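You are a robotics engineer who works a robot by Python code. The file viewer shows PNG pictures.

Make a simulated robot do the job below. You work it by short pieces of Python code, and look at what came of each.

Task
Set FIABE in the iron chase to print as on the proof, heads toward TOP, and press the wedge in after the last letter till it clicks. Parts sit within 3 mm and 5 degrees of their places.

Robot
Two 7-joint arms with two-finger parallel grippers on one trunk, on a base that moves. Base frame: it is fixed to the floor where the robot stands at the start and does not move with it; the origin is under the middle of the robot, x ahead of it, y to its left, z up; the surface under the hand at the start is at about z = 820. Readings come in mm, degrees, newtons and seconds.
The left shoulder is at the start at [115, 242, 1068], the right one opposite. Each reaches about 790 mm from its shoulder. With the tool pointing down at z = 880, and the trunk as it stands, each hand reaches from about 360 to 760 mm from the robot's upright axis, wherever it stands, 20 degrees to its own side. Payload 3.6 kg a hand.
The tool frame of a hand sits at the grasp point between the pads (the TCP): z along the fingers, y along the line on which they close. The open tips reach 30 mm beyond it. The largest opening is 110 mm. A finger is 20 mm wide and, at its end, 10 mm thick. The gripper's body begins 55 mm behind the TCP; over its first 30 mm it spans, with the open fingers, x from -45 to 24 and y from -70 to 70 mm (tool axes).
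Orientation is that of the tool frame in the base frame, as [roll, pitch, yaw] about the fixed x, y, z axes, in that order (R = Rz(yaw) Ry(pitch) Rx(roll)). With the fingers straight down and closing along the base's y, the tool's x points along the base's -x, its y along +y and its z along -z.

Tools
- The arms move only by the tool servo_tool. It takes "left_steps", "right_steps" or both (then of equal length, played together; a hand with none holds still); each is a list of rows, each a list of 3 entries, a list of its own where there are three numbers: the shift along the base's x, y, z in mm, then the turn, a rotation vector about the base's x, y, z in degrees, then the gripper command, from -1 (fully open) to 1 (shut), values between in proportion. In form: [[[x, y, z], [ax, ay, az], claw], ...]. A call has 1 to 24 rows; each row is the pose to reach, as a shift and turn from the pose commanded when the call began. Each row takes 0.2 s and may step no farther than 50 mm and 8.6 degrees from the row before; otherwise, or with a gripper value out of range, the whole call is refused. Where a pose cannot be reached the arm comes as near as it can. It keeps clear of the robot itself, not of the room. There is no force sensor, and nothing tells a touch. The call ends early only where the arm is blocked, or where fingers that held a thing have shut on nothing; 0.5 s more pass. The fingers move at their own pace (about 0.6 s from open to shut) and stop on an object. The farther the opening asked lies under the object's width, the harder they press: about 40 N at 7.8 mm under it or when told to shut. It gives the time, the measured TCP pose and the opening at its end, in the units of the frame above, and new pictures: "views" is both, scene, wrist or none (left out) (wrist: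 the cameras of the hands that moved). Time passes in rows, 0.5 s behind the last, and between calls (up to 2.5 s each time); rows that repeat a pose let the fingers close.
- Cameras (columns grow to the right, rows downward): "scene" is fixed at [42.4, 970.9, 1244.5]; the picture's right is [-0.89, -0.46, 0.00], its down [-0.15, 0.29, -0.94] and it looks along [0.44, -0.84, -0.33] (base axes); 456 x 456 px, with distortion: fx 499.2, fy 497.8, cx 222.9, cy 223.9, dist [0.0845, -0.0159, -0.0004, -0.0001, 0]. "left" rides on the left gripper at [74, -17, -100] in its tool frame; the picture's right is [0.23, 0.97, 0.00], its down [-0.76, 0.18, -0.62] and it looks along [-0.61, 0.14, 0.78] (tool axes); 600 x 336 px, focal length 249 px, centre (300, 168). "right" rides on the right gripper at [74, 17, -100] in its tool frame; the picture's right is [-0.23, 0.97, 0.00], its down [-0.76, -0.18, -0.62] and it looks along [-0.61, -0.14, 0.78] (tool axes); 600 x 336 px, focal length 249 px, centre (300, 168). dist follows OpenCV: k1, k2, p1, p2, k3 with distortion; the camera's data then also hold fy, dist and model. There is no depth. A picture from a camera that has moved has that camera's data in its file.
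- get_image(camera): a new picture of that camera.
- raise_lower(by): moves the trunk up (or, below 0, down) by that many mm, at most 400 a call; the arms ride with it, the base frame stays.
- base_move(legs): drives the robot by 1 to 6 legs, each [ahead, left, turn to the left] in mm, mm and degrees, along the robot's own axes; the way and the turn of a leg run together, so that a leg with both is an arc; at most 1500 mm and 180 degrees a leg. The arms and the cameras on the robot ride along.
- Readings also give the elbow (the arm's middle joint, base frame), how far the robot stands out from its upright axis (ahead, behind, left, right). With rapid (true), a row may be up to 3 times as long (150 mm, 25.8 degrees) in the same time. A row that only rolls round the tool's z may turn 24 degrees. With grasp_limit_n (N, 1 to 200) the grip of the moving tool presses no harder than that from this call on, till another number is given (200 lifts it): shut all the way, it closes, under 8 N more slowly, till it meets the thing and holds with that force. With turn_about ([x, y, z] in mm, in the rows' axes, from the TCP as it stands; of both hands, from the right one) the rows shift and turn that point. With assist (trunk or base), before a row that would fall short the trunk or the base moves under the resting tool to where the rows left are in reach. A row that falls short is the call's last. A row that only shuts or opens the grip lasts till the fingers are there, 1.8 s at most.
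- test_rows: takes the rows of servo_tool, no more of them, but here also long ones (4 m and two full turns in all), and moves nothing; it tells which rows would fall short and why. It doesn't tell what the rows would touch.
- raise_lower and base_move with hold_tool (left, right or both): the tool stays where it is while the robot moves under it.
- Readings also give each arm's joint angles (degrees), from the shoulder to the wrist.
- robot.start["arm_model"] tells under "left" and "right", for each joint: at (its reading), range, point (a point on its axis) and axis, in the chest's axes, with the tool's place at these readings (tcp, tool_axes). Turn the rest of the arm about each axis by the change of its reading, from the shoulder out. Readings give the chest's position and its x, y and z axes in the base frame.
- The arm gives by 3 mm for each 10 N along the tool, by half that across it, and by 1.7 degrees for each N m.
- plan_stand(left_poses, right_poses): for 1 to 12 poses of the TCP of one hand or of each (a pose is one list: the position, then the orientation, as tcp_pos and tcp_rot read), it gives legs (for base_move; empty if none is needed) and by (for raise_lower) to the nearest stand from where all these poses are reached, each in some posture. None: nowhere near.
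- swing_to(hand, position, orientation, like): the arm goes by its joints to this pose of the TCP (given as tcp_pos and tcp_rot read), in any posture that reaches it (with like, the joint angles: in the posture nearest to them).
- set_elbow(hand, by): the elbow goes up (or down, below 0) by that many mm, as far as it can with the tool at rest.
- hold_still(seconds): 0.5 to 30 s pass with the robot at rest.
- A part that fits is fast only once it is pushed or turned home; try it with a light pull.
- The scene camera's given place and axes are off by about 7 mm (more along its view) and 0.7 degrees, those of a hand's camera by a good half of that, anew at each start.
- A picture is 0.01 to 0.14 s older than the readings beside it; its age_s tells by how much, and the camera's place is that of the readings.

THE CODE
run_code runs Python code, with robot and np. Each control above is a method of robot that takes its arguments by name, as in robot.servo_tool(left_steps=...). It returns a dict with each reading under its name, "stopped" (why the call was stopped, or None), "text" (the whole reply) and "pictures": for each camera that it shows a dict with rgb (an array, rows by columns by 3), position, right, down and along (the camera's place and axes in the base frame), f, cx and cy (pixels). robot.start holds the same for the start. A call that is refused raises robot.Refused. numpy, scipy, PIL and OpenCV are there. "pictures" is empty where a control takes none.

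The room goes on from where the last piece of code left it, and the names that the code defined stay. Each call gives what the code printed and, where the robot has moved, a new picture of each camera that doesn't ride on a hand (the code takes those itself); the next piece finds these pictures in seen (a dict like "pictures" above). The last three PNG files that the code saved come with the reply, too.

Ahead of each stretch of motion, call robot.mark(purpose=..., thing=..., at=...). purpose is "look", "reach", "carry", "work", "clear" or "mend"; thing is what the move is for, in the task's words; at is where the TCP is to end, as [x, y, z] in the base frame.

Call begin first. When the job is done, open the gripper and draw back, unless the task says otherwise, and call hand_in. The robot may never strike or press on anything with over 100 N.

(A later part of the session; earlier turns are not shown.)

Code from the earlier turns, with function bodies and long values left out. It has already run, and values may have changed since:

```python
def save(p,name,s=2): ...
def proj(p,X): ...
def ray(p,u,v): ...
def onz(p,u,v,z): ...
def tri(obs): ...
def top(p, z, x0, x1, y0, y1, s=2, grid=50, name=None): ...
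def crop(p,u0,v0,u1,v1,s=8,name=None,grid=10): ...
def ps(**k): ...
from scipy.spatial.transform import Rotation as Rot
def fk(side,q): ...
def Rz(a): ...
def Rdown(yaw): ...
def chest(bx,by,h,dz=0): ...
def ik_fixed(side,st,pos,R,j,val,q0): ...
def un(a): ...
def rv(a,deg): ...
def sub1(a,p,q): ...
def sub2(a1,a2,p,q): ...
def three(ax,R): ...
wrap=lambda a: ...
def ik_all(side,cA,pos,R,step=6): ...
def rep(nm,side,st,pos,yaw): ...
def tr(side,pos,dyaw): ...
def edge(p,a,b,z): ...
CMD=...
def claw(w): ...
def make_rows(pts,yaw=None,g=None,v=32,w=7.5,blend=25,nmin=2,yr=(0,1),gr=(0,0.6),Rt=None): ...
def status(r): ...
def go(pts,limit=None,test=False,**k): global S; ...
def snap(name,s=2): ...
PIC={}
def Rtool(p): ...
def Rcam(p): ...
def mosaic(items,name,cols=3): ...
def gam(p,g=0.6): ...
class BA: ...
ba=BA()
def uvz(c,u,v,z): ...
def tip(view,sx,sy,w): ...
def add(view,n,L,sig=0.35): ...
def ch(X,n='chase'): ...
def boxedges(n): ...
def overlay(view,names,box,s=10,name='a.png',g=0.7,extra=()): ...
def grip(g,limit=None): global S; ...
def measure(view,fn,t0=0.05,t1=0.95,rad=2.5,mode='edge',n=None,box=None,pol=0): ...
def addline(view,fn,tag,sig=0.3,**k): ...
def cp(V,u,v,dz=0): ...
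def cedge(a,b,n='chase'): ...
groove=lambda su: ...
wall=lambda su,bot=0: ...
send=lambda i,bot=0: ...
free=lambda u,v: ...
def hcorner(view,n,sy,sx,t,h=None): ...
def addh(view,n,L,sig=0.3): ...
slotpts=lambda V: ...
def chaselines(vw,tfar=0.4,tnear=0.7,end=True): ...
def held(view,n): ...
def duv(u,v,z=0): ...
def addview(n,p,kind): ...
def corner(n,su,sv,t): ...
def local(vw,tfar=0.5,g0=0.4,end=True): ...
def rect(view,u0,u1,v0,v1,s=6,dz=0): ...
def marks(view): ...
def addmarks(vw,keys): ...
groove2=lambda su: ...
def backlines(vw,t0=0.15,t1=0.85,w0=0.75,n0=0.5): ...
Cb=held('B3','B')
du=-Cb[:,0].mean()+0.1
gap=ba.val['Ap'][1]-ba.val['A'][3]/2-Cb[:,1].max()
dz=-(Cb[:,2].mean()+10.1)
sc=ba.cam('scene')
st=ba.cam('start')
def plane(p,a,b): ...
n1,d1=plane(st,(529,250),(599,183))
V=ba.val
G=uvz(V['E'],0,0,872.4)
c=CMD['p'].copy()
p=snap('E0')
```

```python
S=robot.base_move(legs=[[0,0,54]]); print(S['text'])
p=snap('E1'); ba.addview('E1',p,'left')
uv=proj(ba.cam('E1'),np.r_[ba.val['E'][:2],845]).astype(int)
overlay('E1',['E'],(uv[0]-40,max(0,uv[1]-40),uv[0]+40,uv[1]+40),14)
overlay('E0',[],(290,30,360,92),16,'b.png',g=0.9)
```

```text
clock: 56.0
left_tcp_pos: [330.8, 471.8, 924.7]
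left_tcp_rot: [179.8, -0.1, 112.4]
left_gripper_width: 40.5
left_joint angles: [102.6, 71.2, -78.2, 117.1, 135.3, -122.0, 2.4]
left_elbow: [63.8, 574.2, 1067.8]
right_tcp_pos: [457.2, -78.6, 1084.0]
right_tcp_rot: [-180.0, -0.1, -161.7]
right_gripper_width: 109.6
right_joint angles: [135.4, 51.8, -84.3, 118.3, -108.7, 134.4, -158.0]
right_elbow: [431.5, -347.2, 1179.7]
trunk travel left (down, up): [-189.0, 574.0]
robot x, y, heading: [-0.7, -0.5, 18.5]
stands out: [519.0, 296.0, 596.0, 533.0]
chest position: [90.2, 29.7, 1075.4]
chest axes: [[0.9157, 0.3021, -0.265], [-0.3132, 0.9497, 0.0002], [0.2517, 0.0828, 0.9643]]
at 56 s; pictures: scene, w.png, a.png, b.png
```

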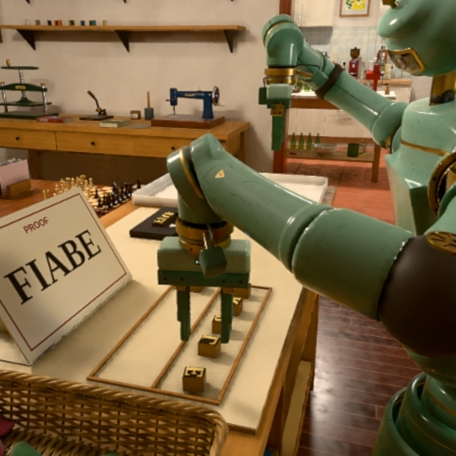

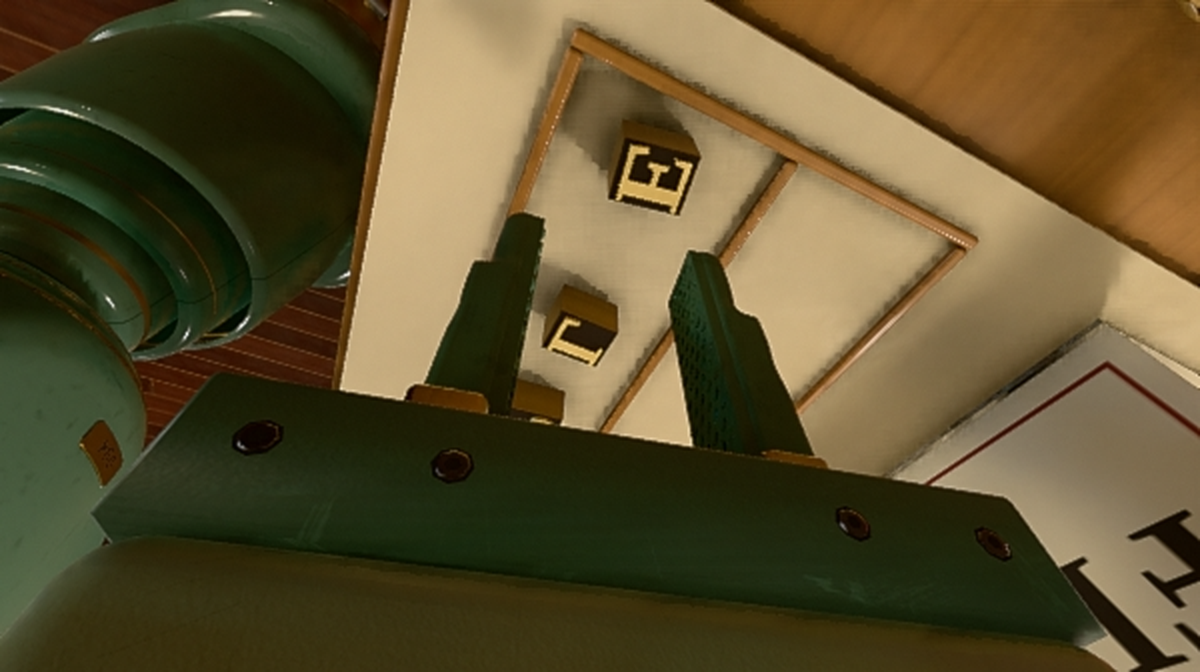

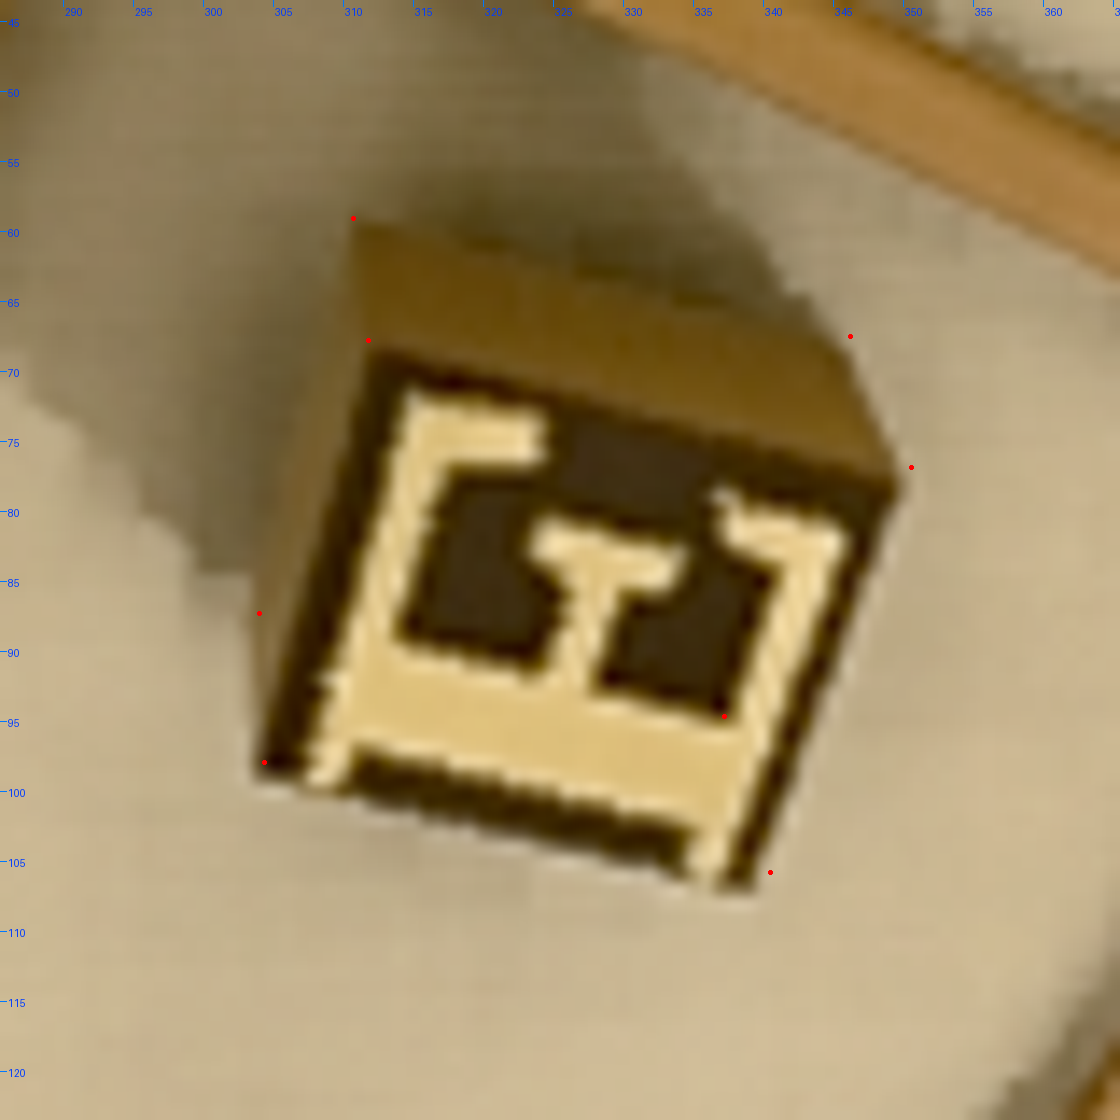

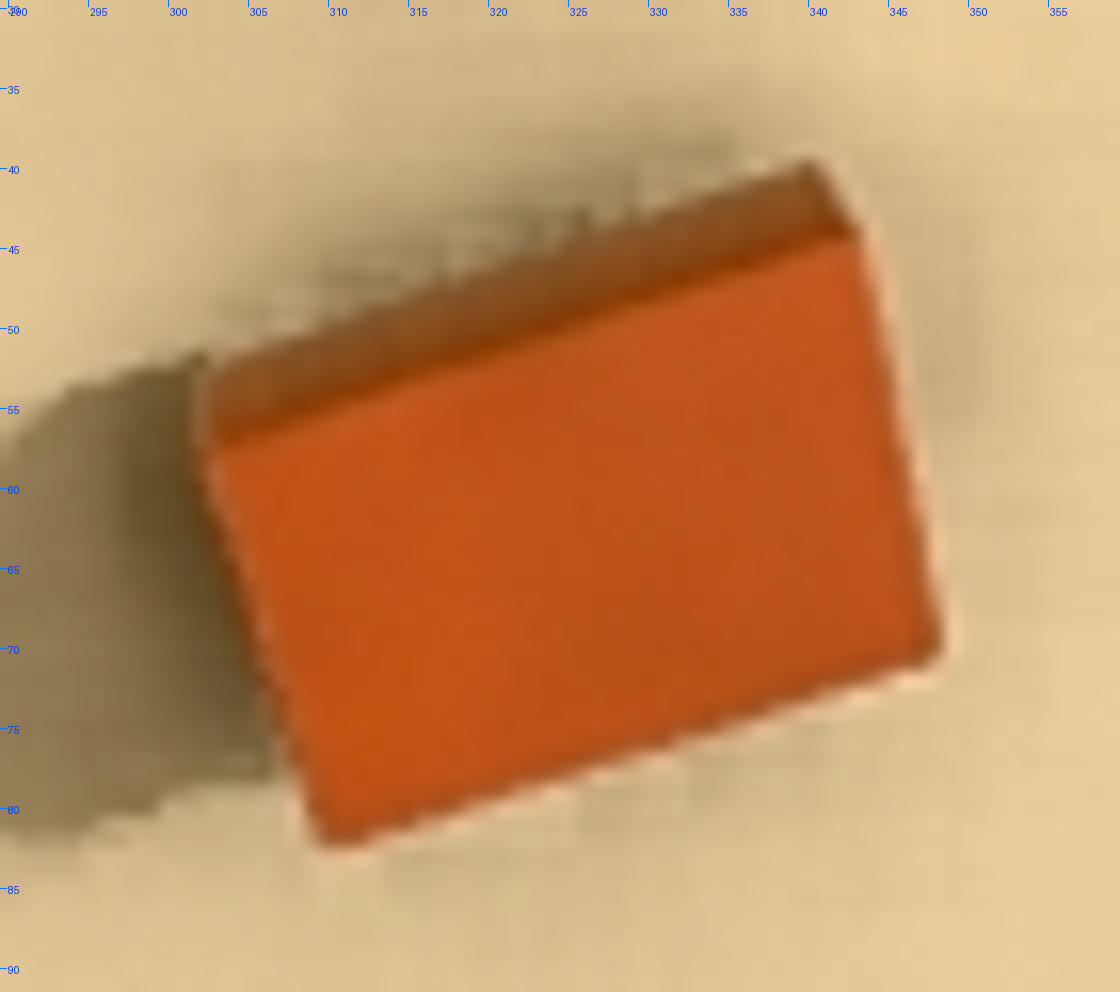

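```python
add('E1','E',[(-1,1,0,310.4,59.3),(1,1,0,345.8,68.2),(-1,1,1,311.6,67.9),(1,1,1,350.3,77.7),(1,-1,1,339.4,107.2),(-1,-1,1,303.4,98.9)],0.3)
ba.solve(free=['E','v_E1']); ba.show('E','v_E1')
t,R=ba.tool('E1'); CMD['p']=t+[0,0,0.4]; CMD['yaw']=float(Rot.from_matrix(R).as_euler('xyz',degrees=True)[2]); CMD['R']=Rdown(CMD['yaw'])
V=ba.val; G=uvz(V['E'],0,0,872.9)
robot.mark(purpose='reach',thing='letter E',at=G.round(1).tolist())
go([G+[0,0,26],G],yaw=90+V['E'][2],v=18,blend=12)
p=snap('E2'); ba.addview('E2',p,'left')
overlay('E2',['E'],(255,85,355,170),12)
```

```text
rms 0.5223994034125177
  big start tip [-0.22 -1.22]
E [338.05 488.61  22.12  22.42] +- [0.19 0.25 0.29 0.19]
v_E1 [ 0.04  0.51 -0.22  0.02 -0.    0.01] +- [0.25 0.28 0.43 0.09 0.09 0.09]
t 57.5 stop None tcp [338.7, 486.7, 871.1] [179.9, -0.1, 112.3] w 40.5 | cmd [338.05 488.61 872.9 ] 112.12 q [93.7, 71.2, -77.8, 114.0, 124.0, -113.0, -6.4] el [63.3, 577.0, 1050.3] base [-0.7, -0.6, 18.4]
at 58 s; pictures: scene, w.png, a.png
```

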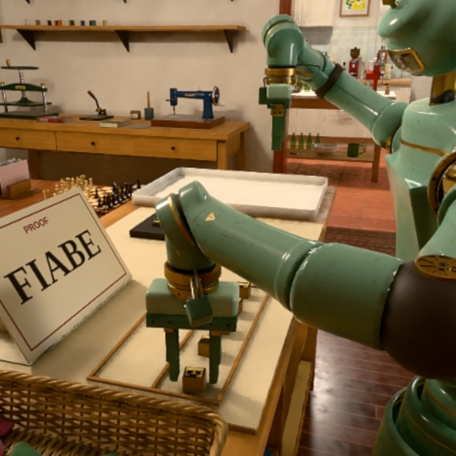

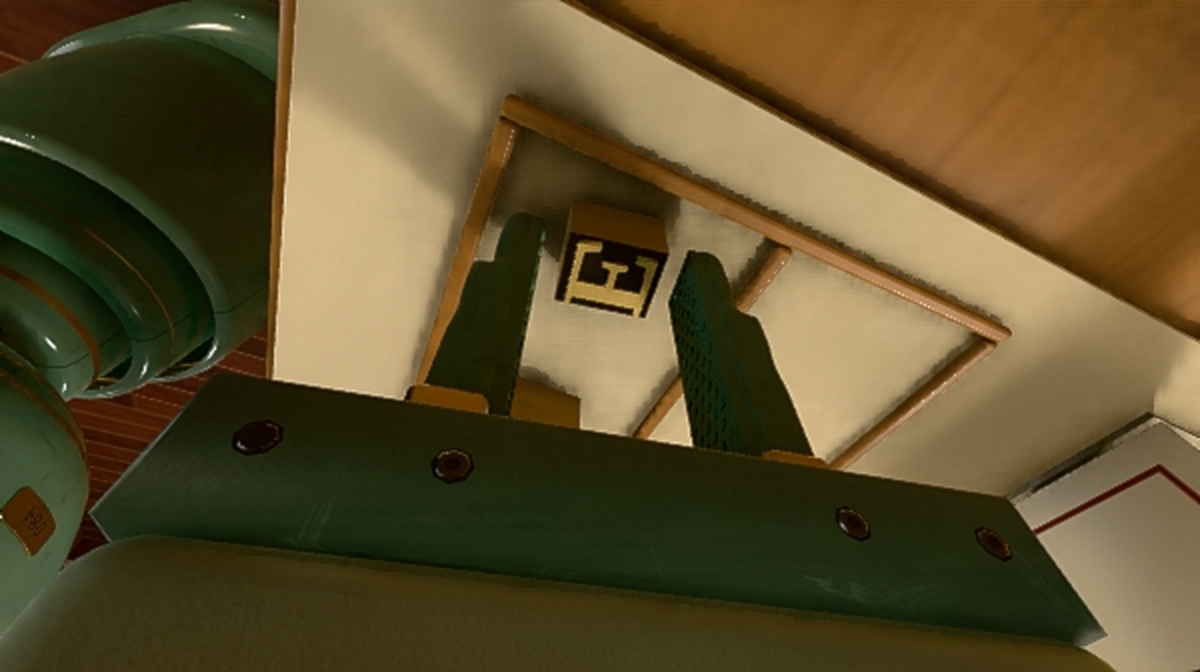

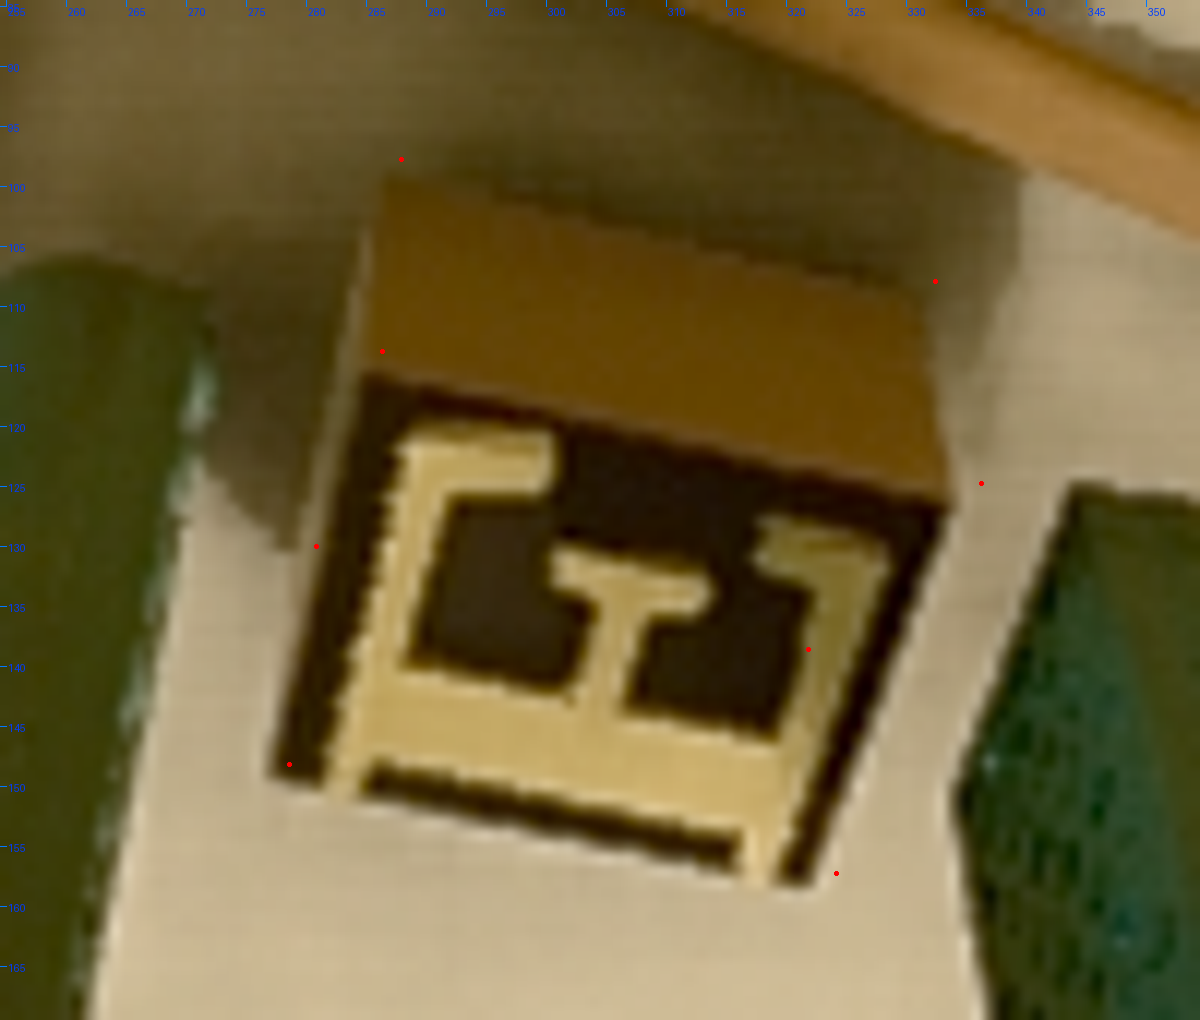

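```python
add('E2','E',[(-1,1,0,286.2,99.1),(1,1,0,330.8,109.2),(-1,1,1,284.5,115.3),(1,1,1,334.2,126.3),(1,-1,1,322.2,158.5),(-1,-1,1,276.8,149.3)],0.3)
grip(1.0)
p=snap('E3'); ba.addview('E3',p,'left')
assert 25<S['left_gripper_width']<30
robot.mark(purpose='carry',thing='letter E',at=[737.5,-72,880])
c=CMD['p'].copy()
go([[c[0],c[1],900],[330,474,925]],v=20,blend=12)
S=robot.base_move(legs=[[0,0,-55]]); status(S)
p=snap('E4'); ba.addview('E4',p,'left')
mosaic([(gam(PIC['E3']),265,90,350,170,8),(gam(PIC['E4']),265,90,350,170,8)],'a.png',2)
```

```text
t 58.7 stop None tcp [339.4, 486.1, 872.3] [179.9, -0.1, 112.1] w 27.5 | cmd [338.05 488.61 872.9 ] 112.12 q [93.7, 71.2, -77.8, 113.9, 124.1, -113.2, -6.7] el [63.3, 577.0, 1050.3] base [-0.7, -0.5, 18.4]
t 60.1 stop None tcp [330.5, 473.4, 924.1] [179.9, -0.1, 112.1] w 27.5 | cmd [330. 474. 925.] 112.12 q [101.8, 71.3, -77.5, 116.9, 135.4, -122.5, 1.9] el [62.7, 579.4, 1067.6] base [-0.7, -0.5, 18.4]
t 62.8 stop None tcp [577.1, 4.1, 924.8] [179.9, -0.2, 57.5] w 27.5 | cmd [330. 474. 925.] 112.12 q [101.9, 71.2, -77.5, 116.8, 135.4, -122.5, 1.9] el [508.8, 278.9, 1067.0] base [2.3, -0.9, -36.6]
at 63 s; pictures: scene, w.png, a.png
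```

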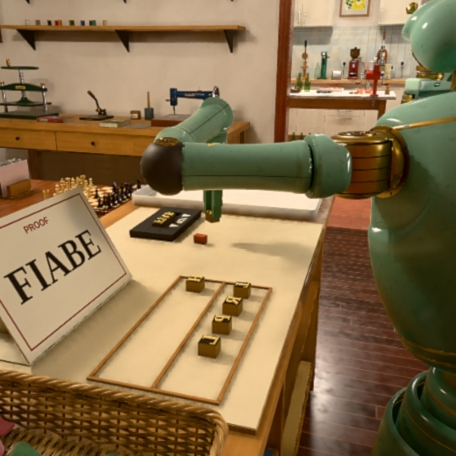

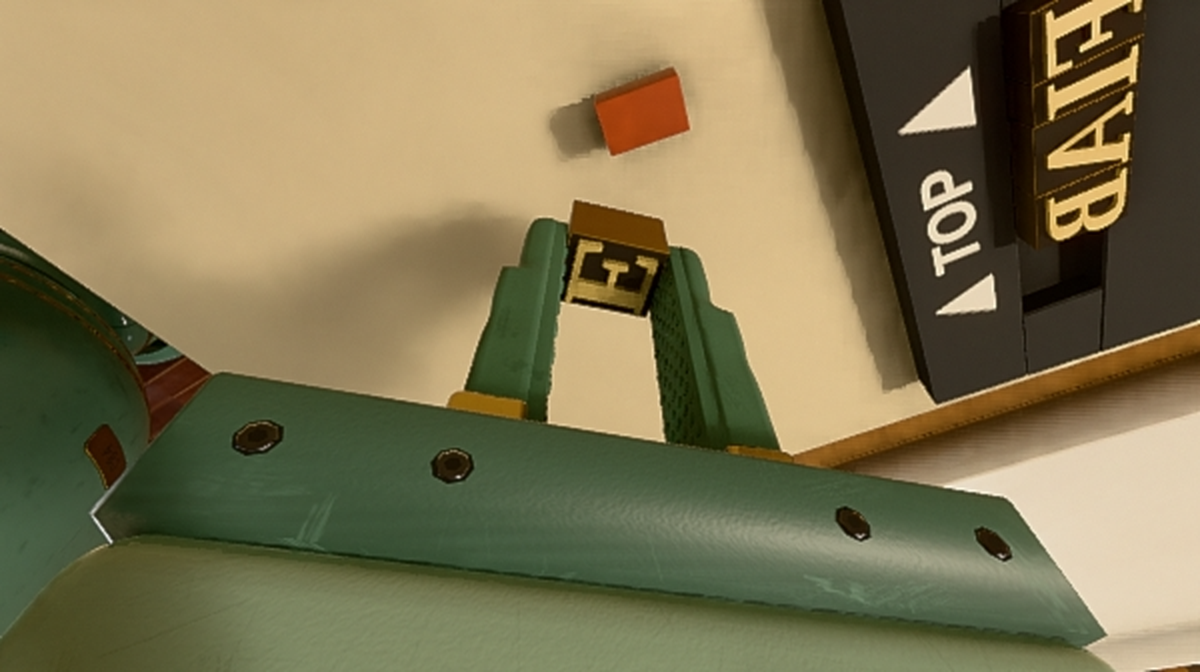

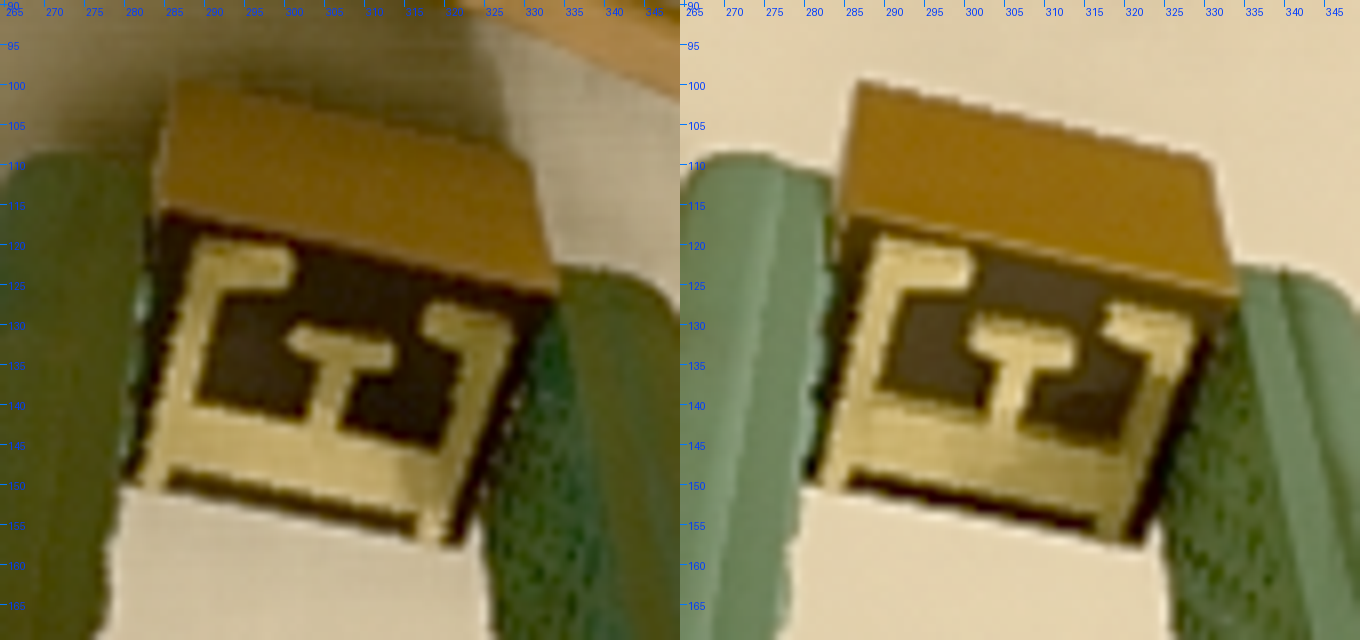

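```python
addh('E4','E',[(-1,1,1,284.4,115.4),(1,1,1,334.3,126.4),(1,-1,1,322.4,157.9),(-1,1,0,286.4,99.1),(1,1,0,330.8,109.3)])
ba.par('Bp',[0,-10.8,0],[0.6,1.5,1.5])
backlines('B5',t0=0.25); addmarks('B5',['tri-'])
add('B5','Bp',[(1,-1,1,283.5,110.7),(-1,-1,1,333.6,121.3)]); add('B5','Ap',[(1,-1,1,275.6,147.3),(-1,-1,1,321.6,156.0)])
addmarks('E4',['tri-','tri+','Oh','Ph','T']); addmarks('E0',['tri-','tri+','Oh','Ph','T'])
ba.solve(); ba.pri['hE'][2]=ba.tool('E2')[0][2]-ba.val['z'][0]; ba.sig['hE'][2]=0.4; ba.solve(free=['hE'])
ba.show('c_left','z','chase','slot','E','hE','Bp','Ap','Ip','Fp','v_E4')
t,R=ba.tool('E4'); CMD['p']=t+[0,0,0.4]; CMD['yaw']=float(Rot.from_matrix(R).as_euler('xyz',degrees=True)[2]); CMD['R']=Rdown(CMD['yaw'])
V=ba.val; T=cp(V,0,V['Bp'][1]-V['B'][3]/2-1.4-V['E'][3]/2+V['hE'][0]); T[2]=908; print(T)
robot.mark(purpose='carry',thing='letter E',at=[round(T[0],1),round(T[1],1),880])
go([T+[-20,8,9],T],yaw=-79.15,v=30,w=8.4,yr=(0,0.97),blend=18)
p=snap('E5'); ba.addview('E5',p,'left')
overlay('E5',['Ip','Ap','Bp'],(255,25,375,215),7,g=0.5,extra=slotpts(V))
```

```text
B5 far [1.2 1.4 1.4 1.3 1.3 1.2]
B5 near [1.7 1.6 1.8 1.7 1.7 1.8 1.7 1.8 1.9 1.8]
B5 w+ [1.2 1.3 1.3 1.3 1.3 1.3]
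B5 tri- (np.float64(242.5), np.float64(-33.53), np.float64(-43.74))
E4 tri- (np.float64(256.9), np.float64(-31.62), np.float64(-45.3))
E4 tri+ (np.float64(243.6), np.float64(-31.6), np.float64(41.94))
E4 Oh (np.float64(73.0), np.float64(-35.29), np.float64(-2.71))
E4 Ph (np.float64(24.9), np.float64(-38.12), np.float64(14.19))
E4 T (np.float64(99.7), np.float64(-37.37), np.float64(-18.41))
E0 tri- (np.float64(262.9), np.float64(-32.18), np.float64(-44.83))
E0 tri+ (np.float64(243.4), np.float64(-32.2), np.float64(42.28))
E0 Oh (np.float64(72.5), np.float64(-35.82), np.float64(-2.39))
E0 Ph (np.float64(24.5), np.float64(-38.66), np.float64(14.54))
E0 T (np.float64(99.9), np.float64(-37.84), np.float64(-18.09))
rms 0.5157023582609178
  big start tip [-0.22 -1.26]
rms 0.5166258122605818
  big start tip [-0.22 -1.26]
c_left [-0.62 -2.16  1.   -0.07 -0.21 -0.27] +- 
z [830.17] +- 
chase [731.18 -38.55  10.92 109.81 208.36  18.41] +- 
slot [ 14.87  63.88 -65.01  10.04  15.33] +- 
E [337.81 487.92  22.03  22.36] +- 
hE [ 0.75 -0.14 41.9  -0.03  0.22  0.11] +- [0.21 0.1  0.33 0.18 0.4  0.21]
Bp [  0.01 -10.91   0.14] +- 
Ap [-0.06 13.99  0.23] +- 
Ip [ 0.7  34.42  0.08] +- 
Fp [ 0.65 52.3   0.58] +- 
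v_E4 [-0.31 -0.16 -0.25  0.01  0.03  0.01] +- 
[737.684 -72.279 908.   ]
t 67.3 stop None tcp [739.0, -72.5, 906.6] [-179.9, 0.0, -79.1] w 27.5 | cmd [737.68 -72.28 908.  ] -79.15 q [86.3, 38.5, -44.9, 64.1, 117.8, -144.6, -151.4] el [541.2, 120.1, 1003.1] base [2.3, -0.9, -36.6]
at 67 s; pictures: scene, w.png, a.png
```

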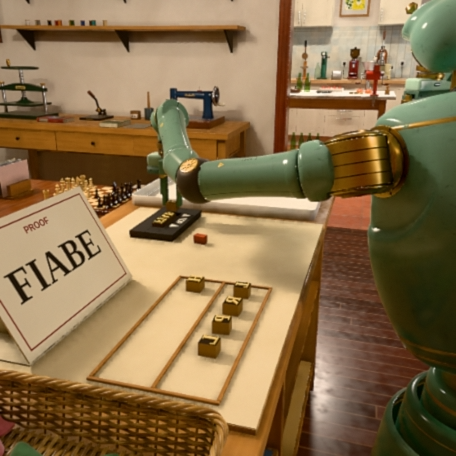

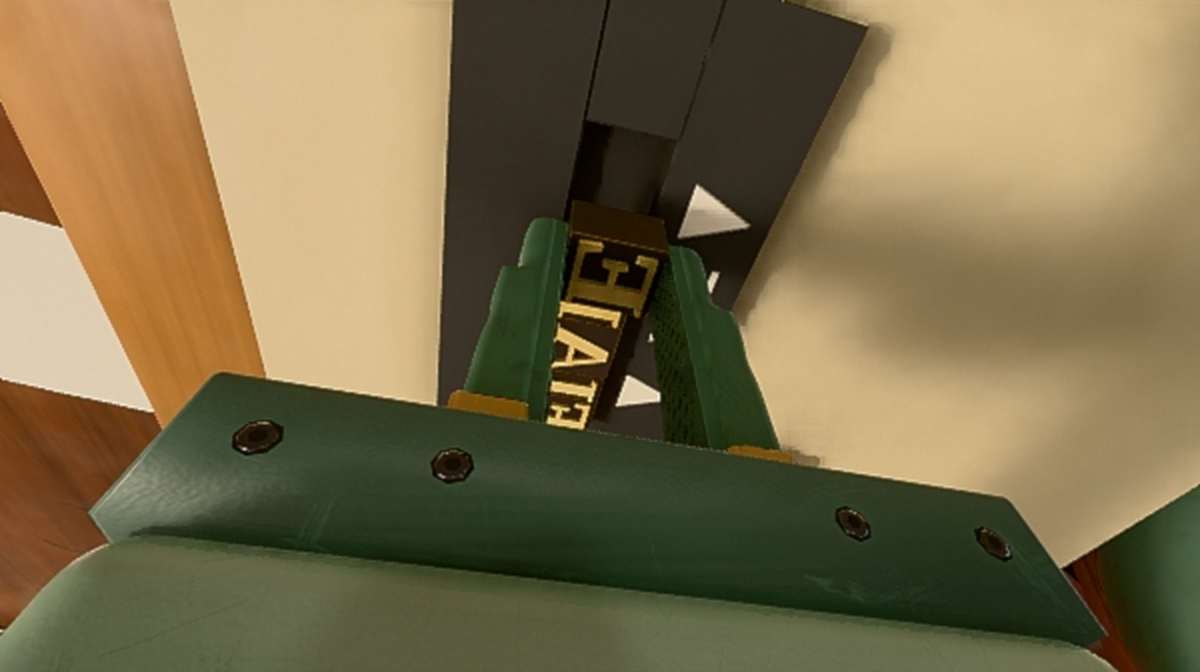

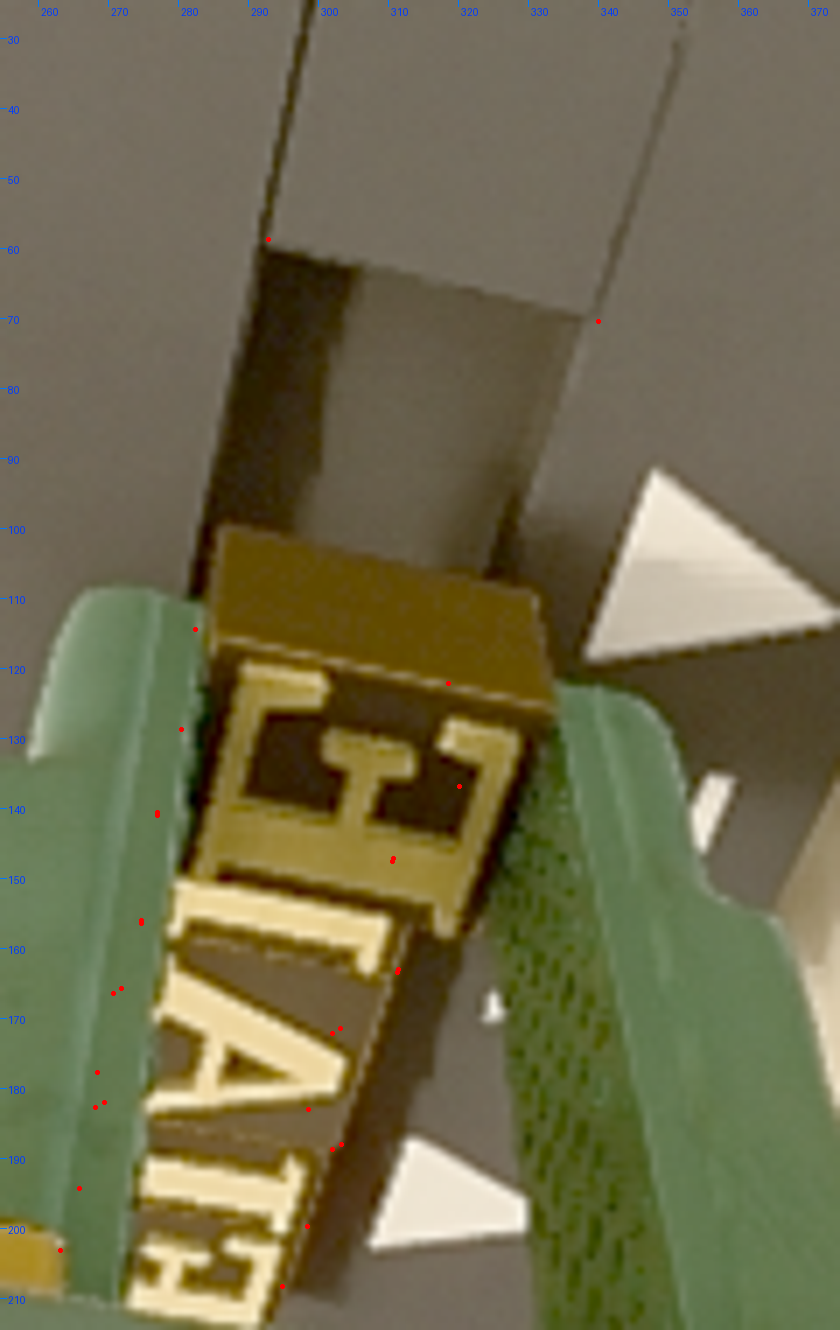

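```python
def endlines(vw,t0=0.2,t1=0.9,n0=0.6,g1=0.75,tri=True):
    addline(vw,cedge((1,1,1),(1,-1,1)),'far',t0=t0,t1=t1,rad=3)
    addline(vw,cedge((-1,1,1),(-1,-1,1)),'near',t0=n0,t1=0.97,rad=3)
    addline(vw,groove2(1),'g2+',mode='line',t0=0.1,t1=g1,rad=3); addline(vw,groove2(-1),'g2-',mode='line',t0=0.1,t1=g1,rad=3,sig=0.6)
    if tri: addmarks(vw,['tri-'])
endlines('E5'); addline('E5',send(2),'s-',t0=0.1,t1=0.9,pol=1,sig=0.7)
ba.solve(); ba.show('c_left','z','chase','slot','hE','Bp','v_E5'); Ce=held('E5','E'); print(ba.tool('E5')[0])
mosaic([(gam(PIC['A3'],0.8),380,180,435,225,12),(gam(PIC['E4'],0.9),292,28,352,83,11),(gam(PIC['F7'],0.8),20,0,130,45,6),(gam(PIC['A4'],0.8),388,200,443,245,12)],'a.png',2)
```

```text
E5 far [-0.5 -0.5 -0.7 -0.6 -0.7 -0.8 -0.8 -0.9 -0.9 -0.9]
E5 near [-0.5 -0.5 -0.4 -0.5 -0.6 -0.7 -0.7 -0.6 -0.6 -0.6 -0.6 -0.7]
E5 g2+ [-0.9 -1.  -1.  -1.  -1.  -1.1]
E5 g2- [-0.8 -0.7 -0.7 -0.8 -1.2 -1.6 -0.8]
E5 tri- (np.float64(223.6), np.float64(-32.09), np.float64(-43.73))
E5 s- [ 0.4  0.4  0.2  0.2 -0.7]
rms 0.5108460368669605
  big start tip [-0.22 -1.29]
c_left [-0.59 -2.14  0.91 -0.08 -0.22 -0.28] +- [0.19 0.14 0.31 0.05 0.05 0.04]
z [830.26] +- [0.3]
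chase [731.22 -38.55  10.93 109.83 208.4   18.41] +- [0.15 0.39 0.05 0.15 0.76 0.12]
slot [ 14.88  63.89 -65.02  10.03  15.33] +- [0.03 0.38 0.42 0.3  0.05]
hE [ 0.75 -0.13 41.86 -0.03  0.22  0.11] +- [0.25 0.12 0.34 0.18 0.4  0.22]
Bp [  0.01 -10.93   0.13] +- [0.18 0.44 0.55]
v_E5 [-0.44  0.04 -0.15  0.02 -0.02 -0.05] +- [0.19 0.23 0.19 0.08 0.08 0.06]
[[ 13.82 -46.3   16.63]
 [-13.8  -46.21  16.61]
 [ 13.89 -23.96  16.56]
 [-13.73 -23.87  16.53]]
[737.608 -72.312 907.107]
at 67 s; pictures: a.png
```

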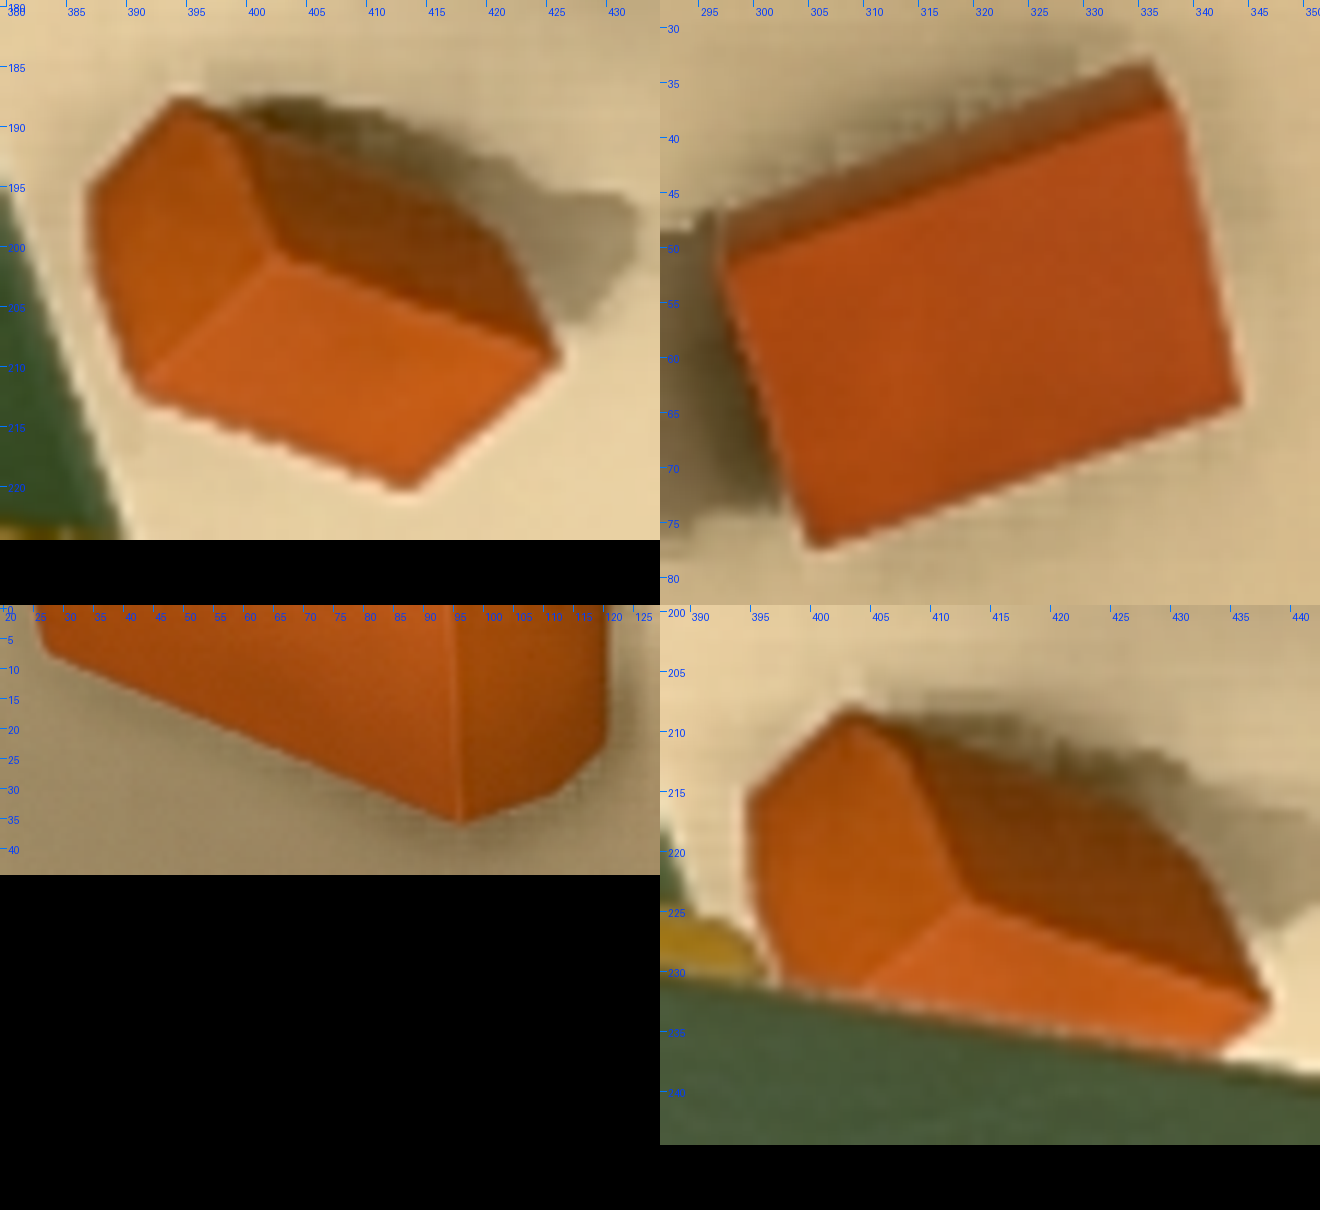

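```python
du=-Ce[:,0].mean()+0.1; gap=ba.val['Bp'][1]-ba.val['B'][3]/2-Ce[:,1].max(); dz=-(Ce[:,2].mean()+10.1); print(du,gap,dz)
c=CMD['p'].copy()
go([c+duv(du,gap-1.5,-2),c+duv(du,gap-1.5,dz+0.3),c+duv(du,gap+0.6,dz)],v=4.5,blend=0.8)
p=snap('E6'); ba.addview('E6',p,'left')
for k in range(2):
    endlines('E6',t0=0.35,n0=0.62); ba.solve(free=['v_E6'])
held('E6','E'); V=ba.val
overlay('E6',['Ap','Bp'],(255,55,365,215),8,g=0.5,extra=slotpts(V)+[hcorner('E6','E',sy,sx,1)(V) for sx in (1,-1) for sy in (1,-1)])
ba.par('W',[597,28,0,17],[30,30,20,8]); ba.par('Wd',[27,20,11,8],8)
def wloc(V,su,sv,lv):
    d=V['Wd']; return su*d[0]/2, sv*(d[2] if lv==0 else V['W'][3])/2, (0,d[3],d[1])[lv]
def wcorner(su,sv,lv):
    def f(V):
        u,v,h=wloc(V,su,sv,lv); return uvz(V['W'],u,v,V['z'][0]+h)
    return f
def addw(vw,L,sig=0.35):
    for su,sv,lv,u,v in L: ba.pt(vw,wcorner(su,sv,lv),(u,v),sig*(2 if lv==1 else 1),f'W{su,sv,lv}')
addw('E0',[(-1,1,2,302.3,57.6),(1,1,2,343.3,44.0),(1,-1,2,348.6,70.6),(-1,-1,2,309.3,83.0),(-1,1,1,301.9,52.5),(1,1,1,340.3,39.0)])
addw('E4',[(-1,1,2,297.0,51.9),(1,1,2,338.6,37.4),(1,-1,2,344.6,64.3),(-1,-1,2,305.1,77.8),(1,1,1,336,32.7)])
addw('A3',[(1,-1,2,402.6,200.7),(-1,-1,2,426.6,209.5),(-1,1,2,413.7,220.6),(1,1,2,391,212.6),(1,-1,0,394.2,187.2),(1,1,0,386.5,195.3),(1,-1,1,398.6,190.5),(-1,-1,1,421.3,199)])
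addw('F6',[(-1,-1,2,57.8,7.0),(1,-1,2,117.6,32.8),(1,-1,1,131,28.2),(1,-1,0,138.3,20.3)],0.6)
addw('F7',[(-1,-1,2,25.8,7.4),(1,-1,2,95,36.2),(1,-1,1,111.3,30.6),(1,-1,0,119.8,22)],0.6)
ba.solve(); ba.show('W','Wd','slot','chase','z'); held('E6','E')
```

```text
0.05519048866310641 1.3290651710091552 -26.681516653708634
t 69.3 stop None tcp [737.4, -71.2, 880.9] [-179.9, -0.1, -79.1] w 27.5 | cmd [737.37 -70.37 881.32] -79.15 q [82.3, 38.3, -42.7, 64.8, 112.6, -140.6, -155.0] el [538.1, 124.6, 988.4] base [2.3, -0.9, -36.6]
E6 far [1.1 1.  1.  1.2 1.5 1.4 1.3 1.2 1.3 1.4]
E6 near [0.8 0.8 0.8 0.9 0.9 1.  0.9 0.9 1.  0.9 1.  0.9]
E6 g2+ [1.1 1.1 1.1 1.1 1.2 1.2 1.1]
E6 g2- [1.  1.  1.1 1.  1.1 1.1 1.2 1.2]
rms 0.5038865136512671
  big start tip [-0.22 -1.29]
E6 far [-0.  -0.1 -0.1 -0.   0.3  0.2  0.1 -0.1 -0.1 -0. ]
E6 near [-0.  -0.  -0.  -0.  -0.   0.1 -0.  -0.  -0.  -0.1 -0.  -0.1]
E6 g2+ [-0.1 -0.1 -0.  -0.1 -0.  -0.1 -0.1]
E6 g2- [-0.  -0.   0.1 -0.1  0.1  0.1  0.1  0.1]
rms 0.5042592451452311
  big start tip [-0.22 -1.29]
[[ 13.85 -45.32  -9.73]
 [-13.77 -45.24  -9.76]
 [ 13.92 -22.98  -9.84]
 [-13.7  -22.9   -9.88]]
rms 0.5029817095092995
  big start tip [-0.22 -1.27]
W [596.63  27.76  -0.49  17.5 ] +- [0.19 0.17 0.23 0.14]
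Wd [27.5  20.4  11.62  7.19] +- [0.13 0.22 0.39 0.47]
slot [ 14.88  63.89 -65.03  10.04  15.33] +- [0.03 0.38 0.42 0.3  0.05]
chase [731.17 -38.55  10.93 109.8  208.4   18.41] +- [0.15 0.39 0.05 0.14 0.76 0.11]
z [830.28] +- [0.3]
[[ 13.85 -45.34  -9.75]
 [-13.77 -45.25  -9.78]
 [ 13.92 -23.    -9.86]
 [-13.7  -22.92  -9.89]]
at 69 s; pictures: scene, w.png, a.png
```

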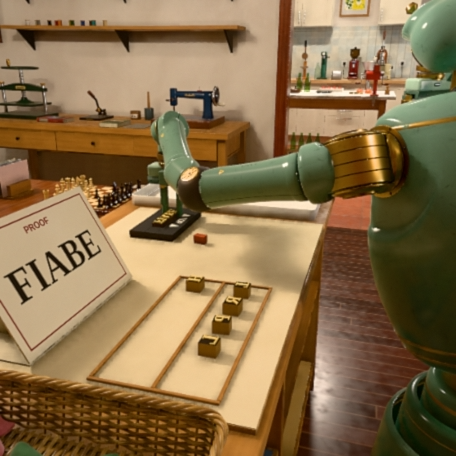

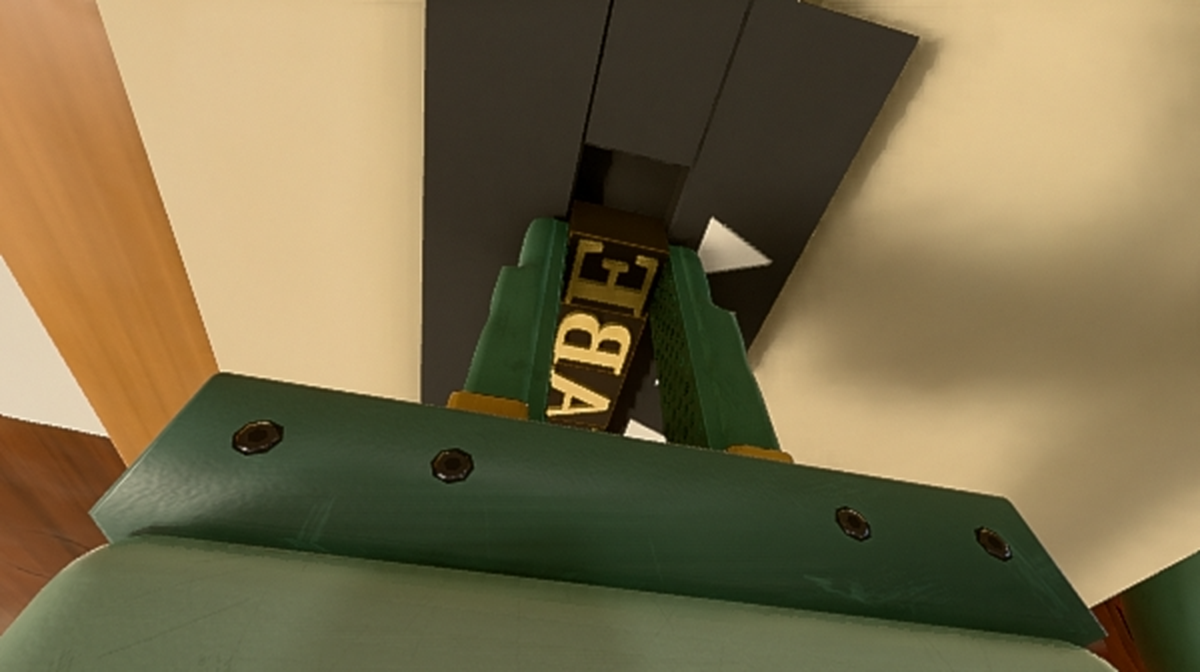

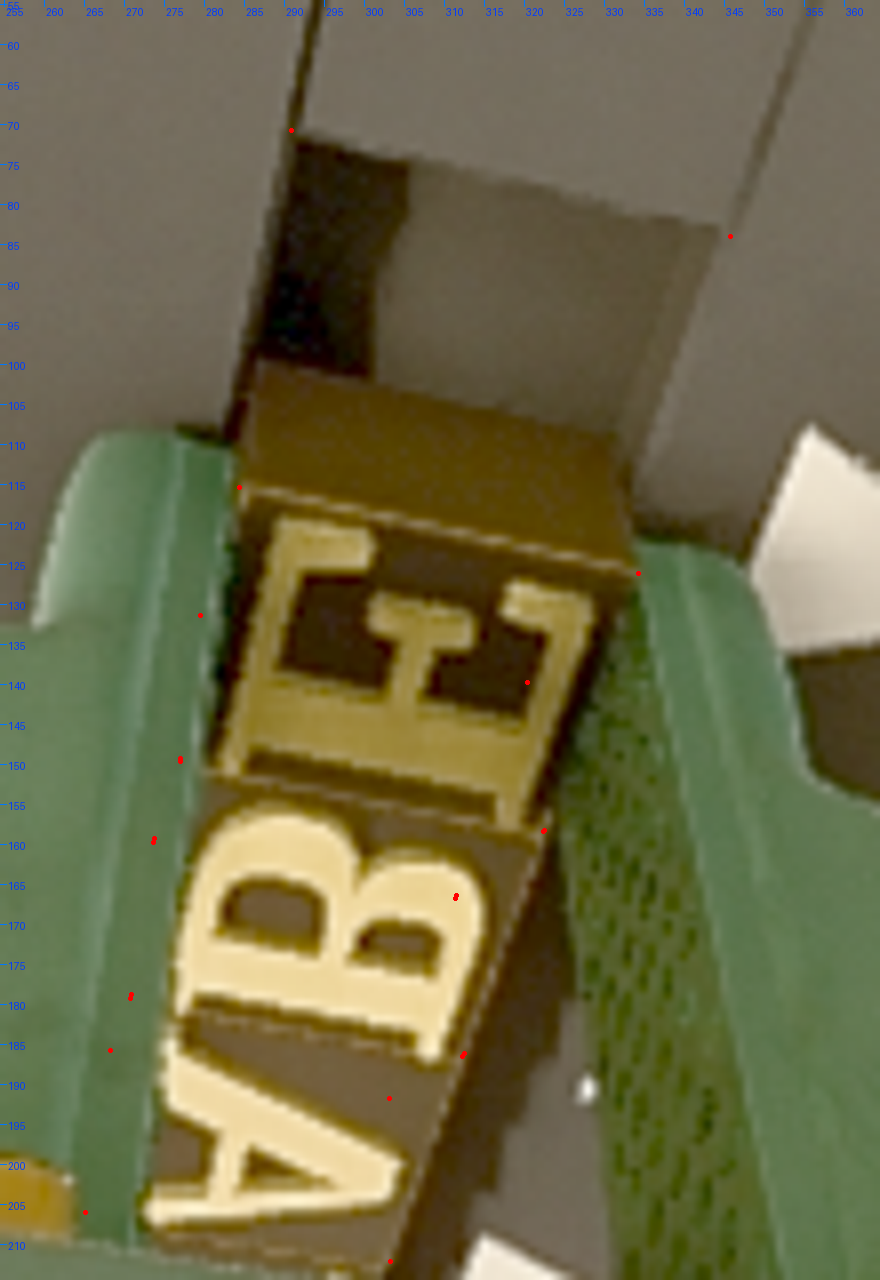

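```python
robot.mark(purpose='clear',thing='letter E',at=[737.5,-71,905])
grip(claw(40))
p=snap('E7'); ba.addview('E7',p,'left')
OFF=np.array([0,-0.2,-0.7])
V=ba.val; G=uvz(V['W'],0,-1.9,872.6); print(G)
robot.mark(purpose='reach',thing='wedge',at=G.round(1).tolist())
c=CMD['p'].copy()
go([[c[0],c[1],912],G-OFF+[0,0,38],G-OFF],yaw=V['W'][2]-90,v=28,yr=(0.12,0.85),blend=18)
p=snap('W1'); ba.addview('W1',p,'left')
overlay('W1',[],(255,85,355,170),12,g=0.8,extra=[wcorner(su,sv,lv)(V) for su in (-1,1) for sv in (-1,1) for lv in (0,1,2)])
overlay('E7',['Ap','Bp'],(255,55,365,215),8,'b.png',g=0.5,extra=slotpts(V))
```

```text
t 69.8 stop None tcp [737.5, -70.2, 880.2] [-179.9, -0.1, -79.1] w 40.6 | cmd [737.37 -70.37 881.32] -79.15 q [82.3, 38.4, -42.7, 64.7, 112.8, -140.7, -155.0] el [539.2, 122.9, 988.3] base [2.3, -0.9, -36.6]
[596.61   25.862 872.6  ]
t 72.4 stop None tcp [597.2, 25.5, 872.2] [180.0, 0.0, -90.5] w 40.6 | cmd [596.61  26.06 873.3 ] -90.49 q [61.9, 68.3, -39.5, 114.3, 127.9, -131.4, -148.1] el [493.4, 288.5, 997.5] base [2.3, -0.9, -36.6]
at 72 s; pictures: scene, w.png, a.png, b.png
```

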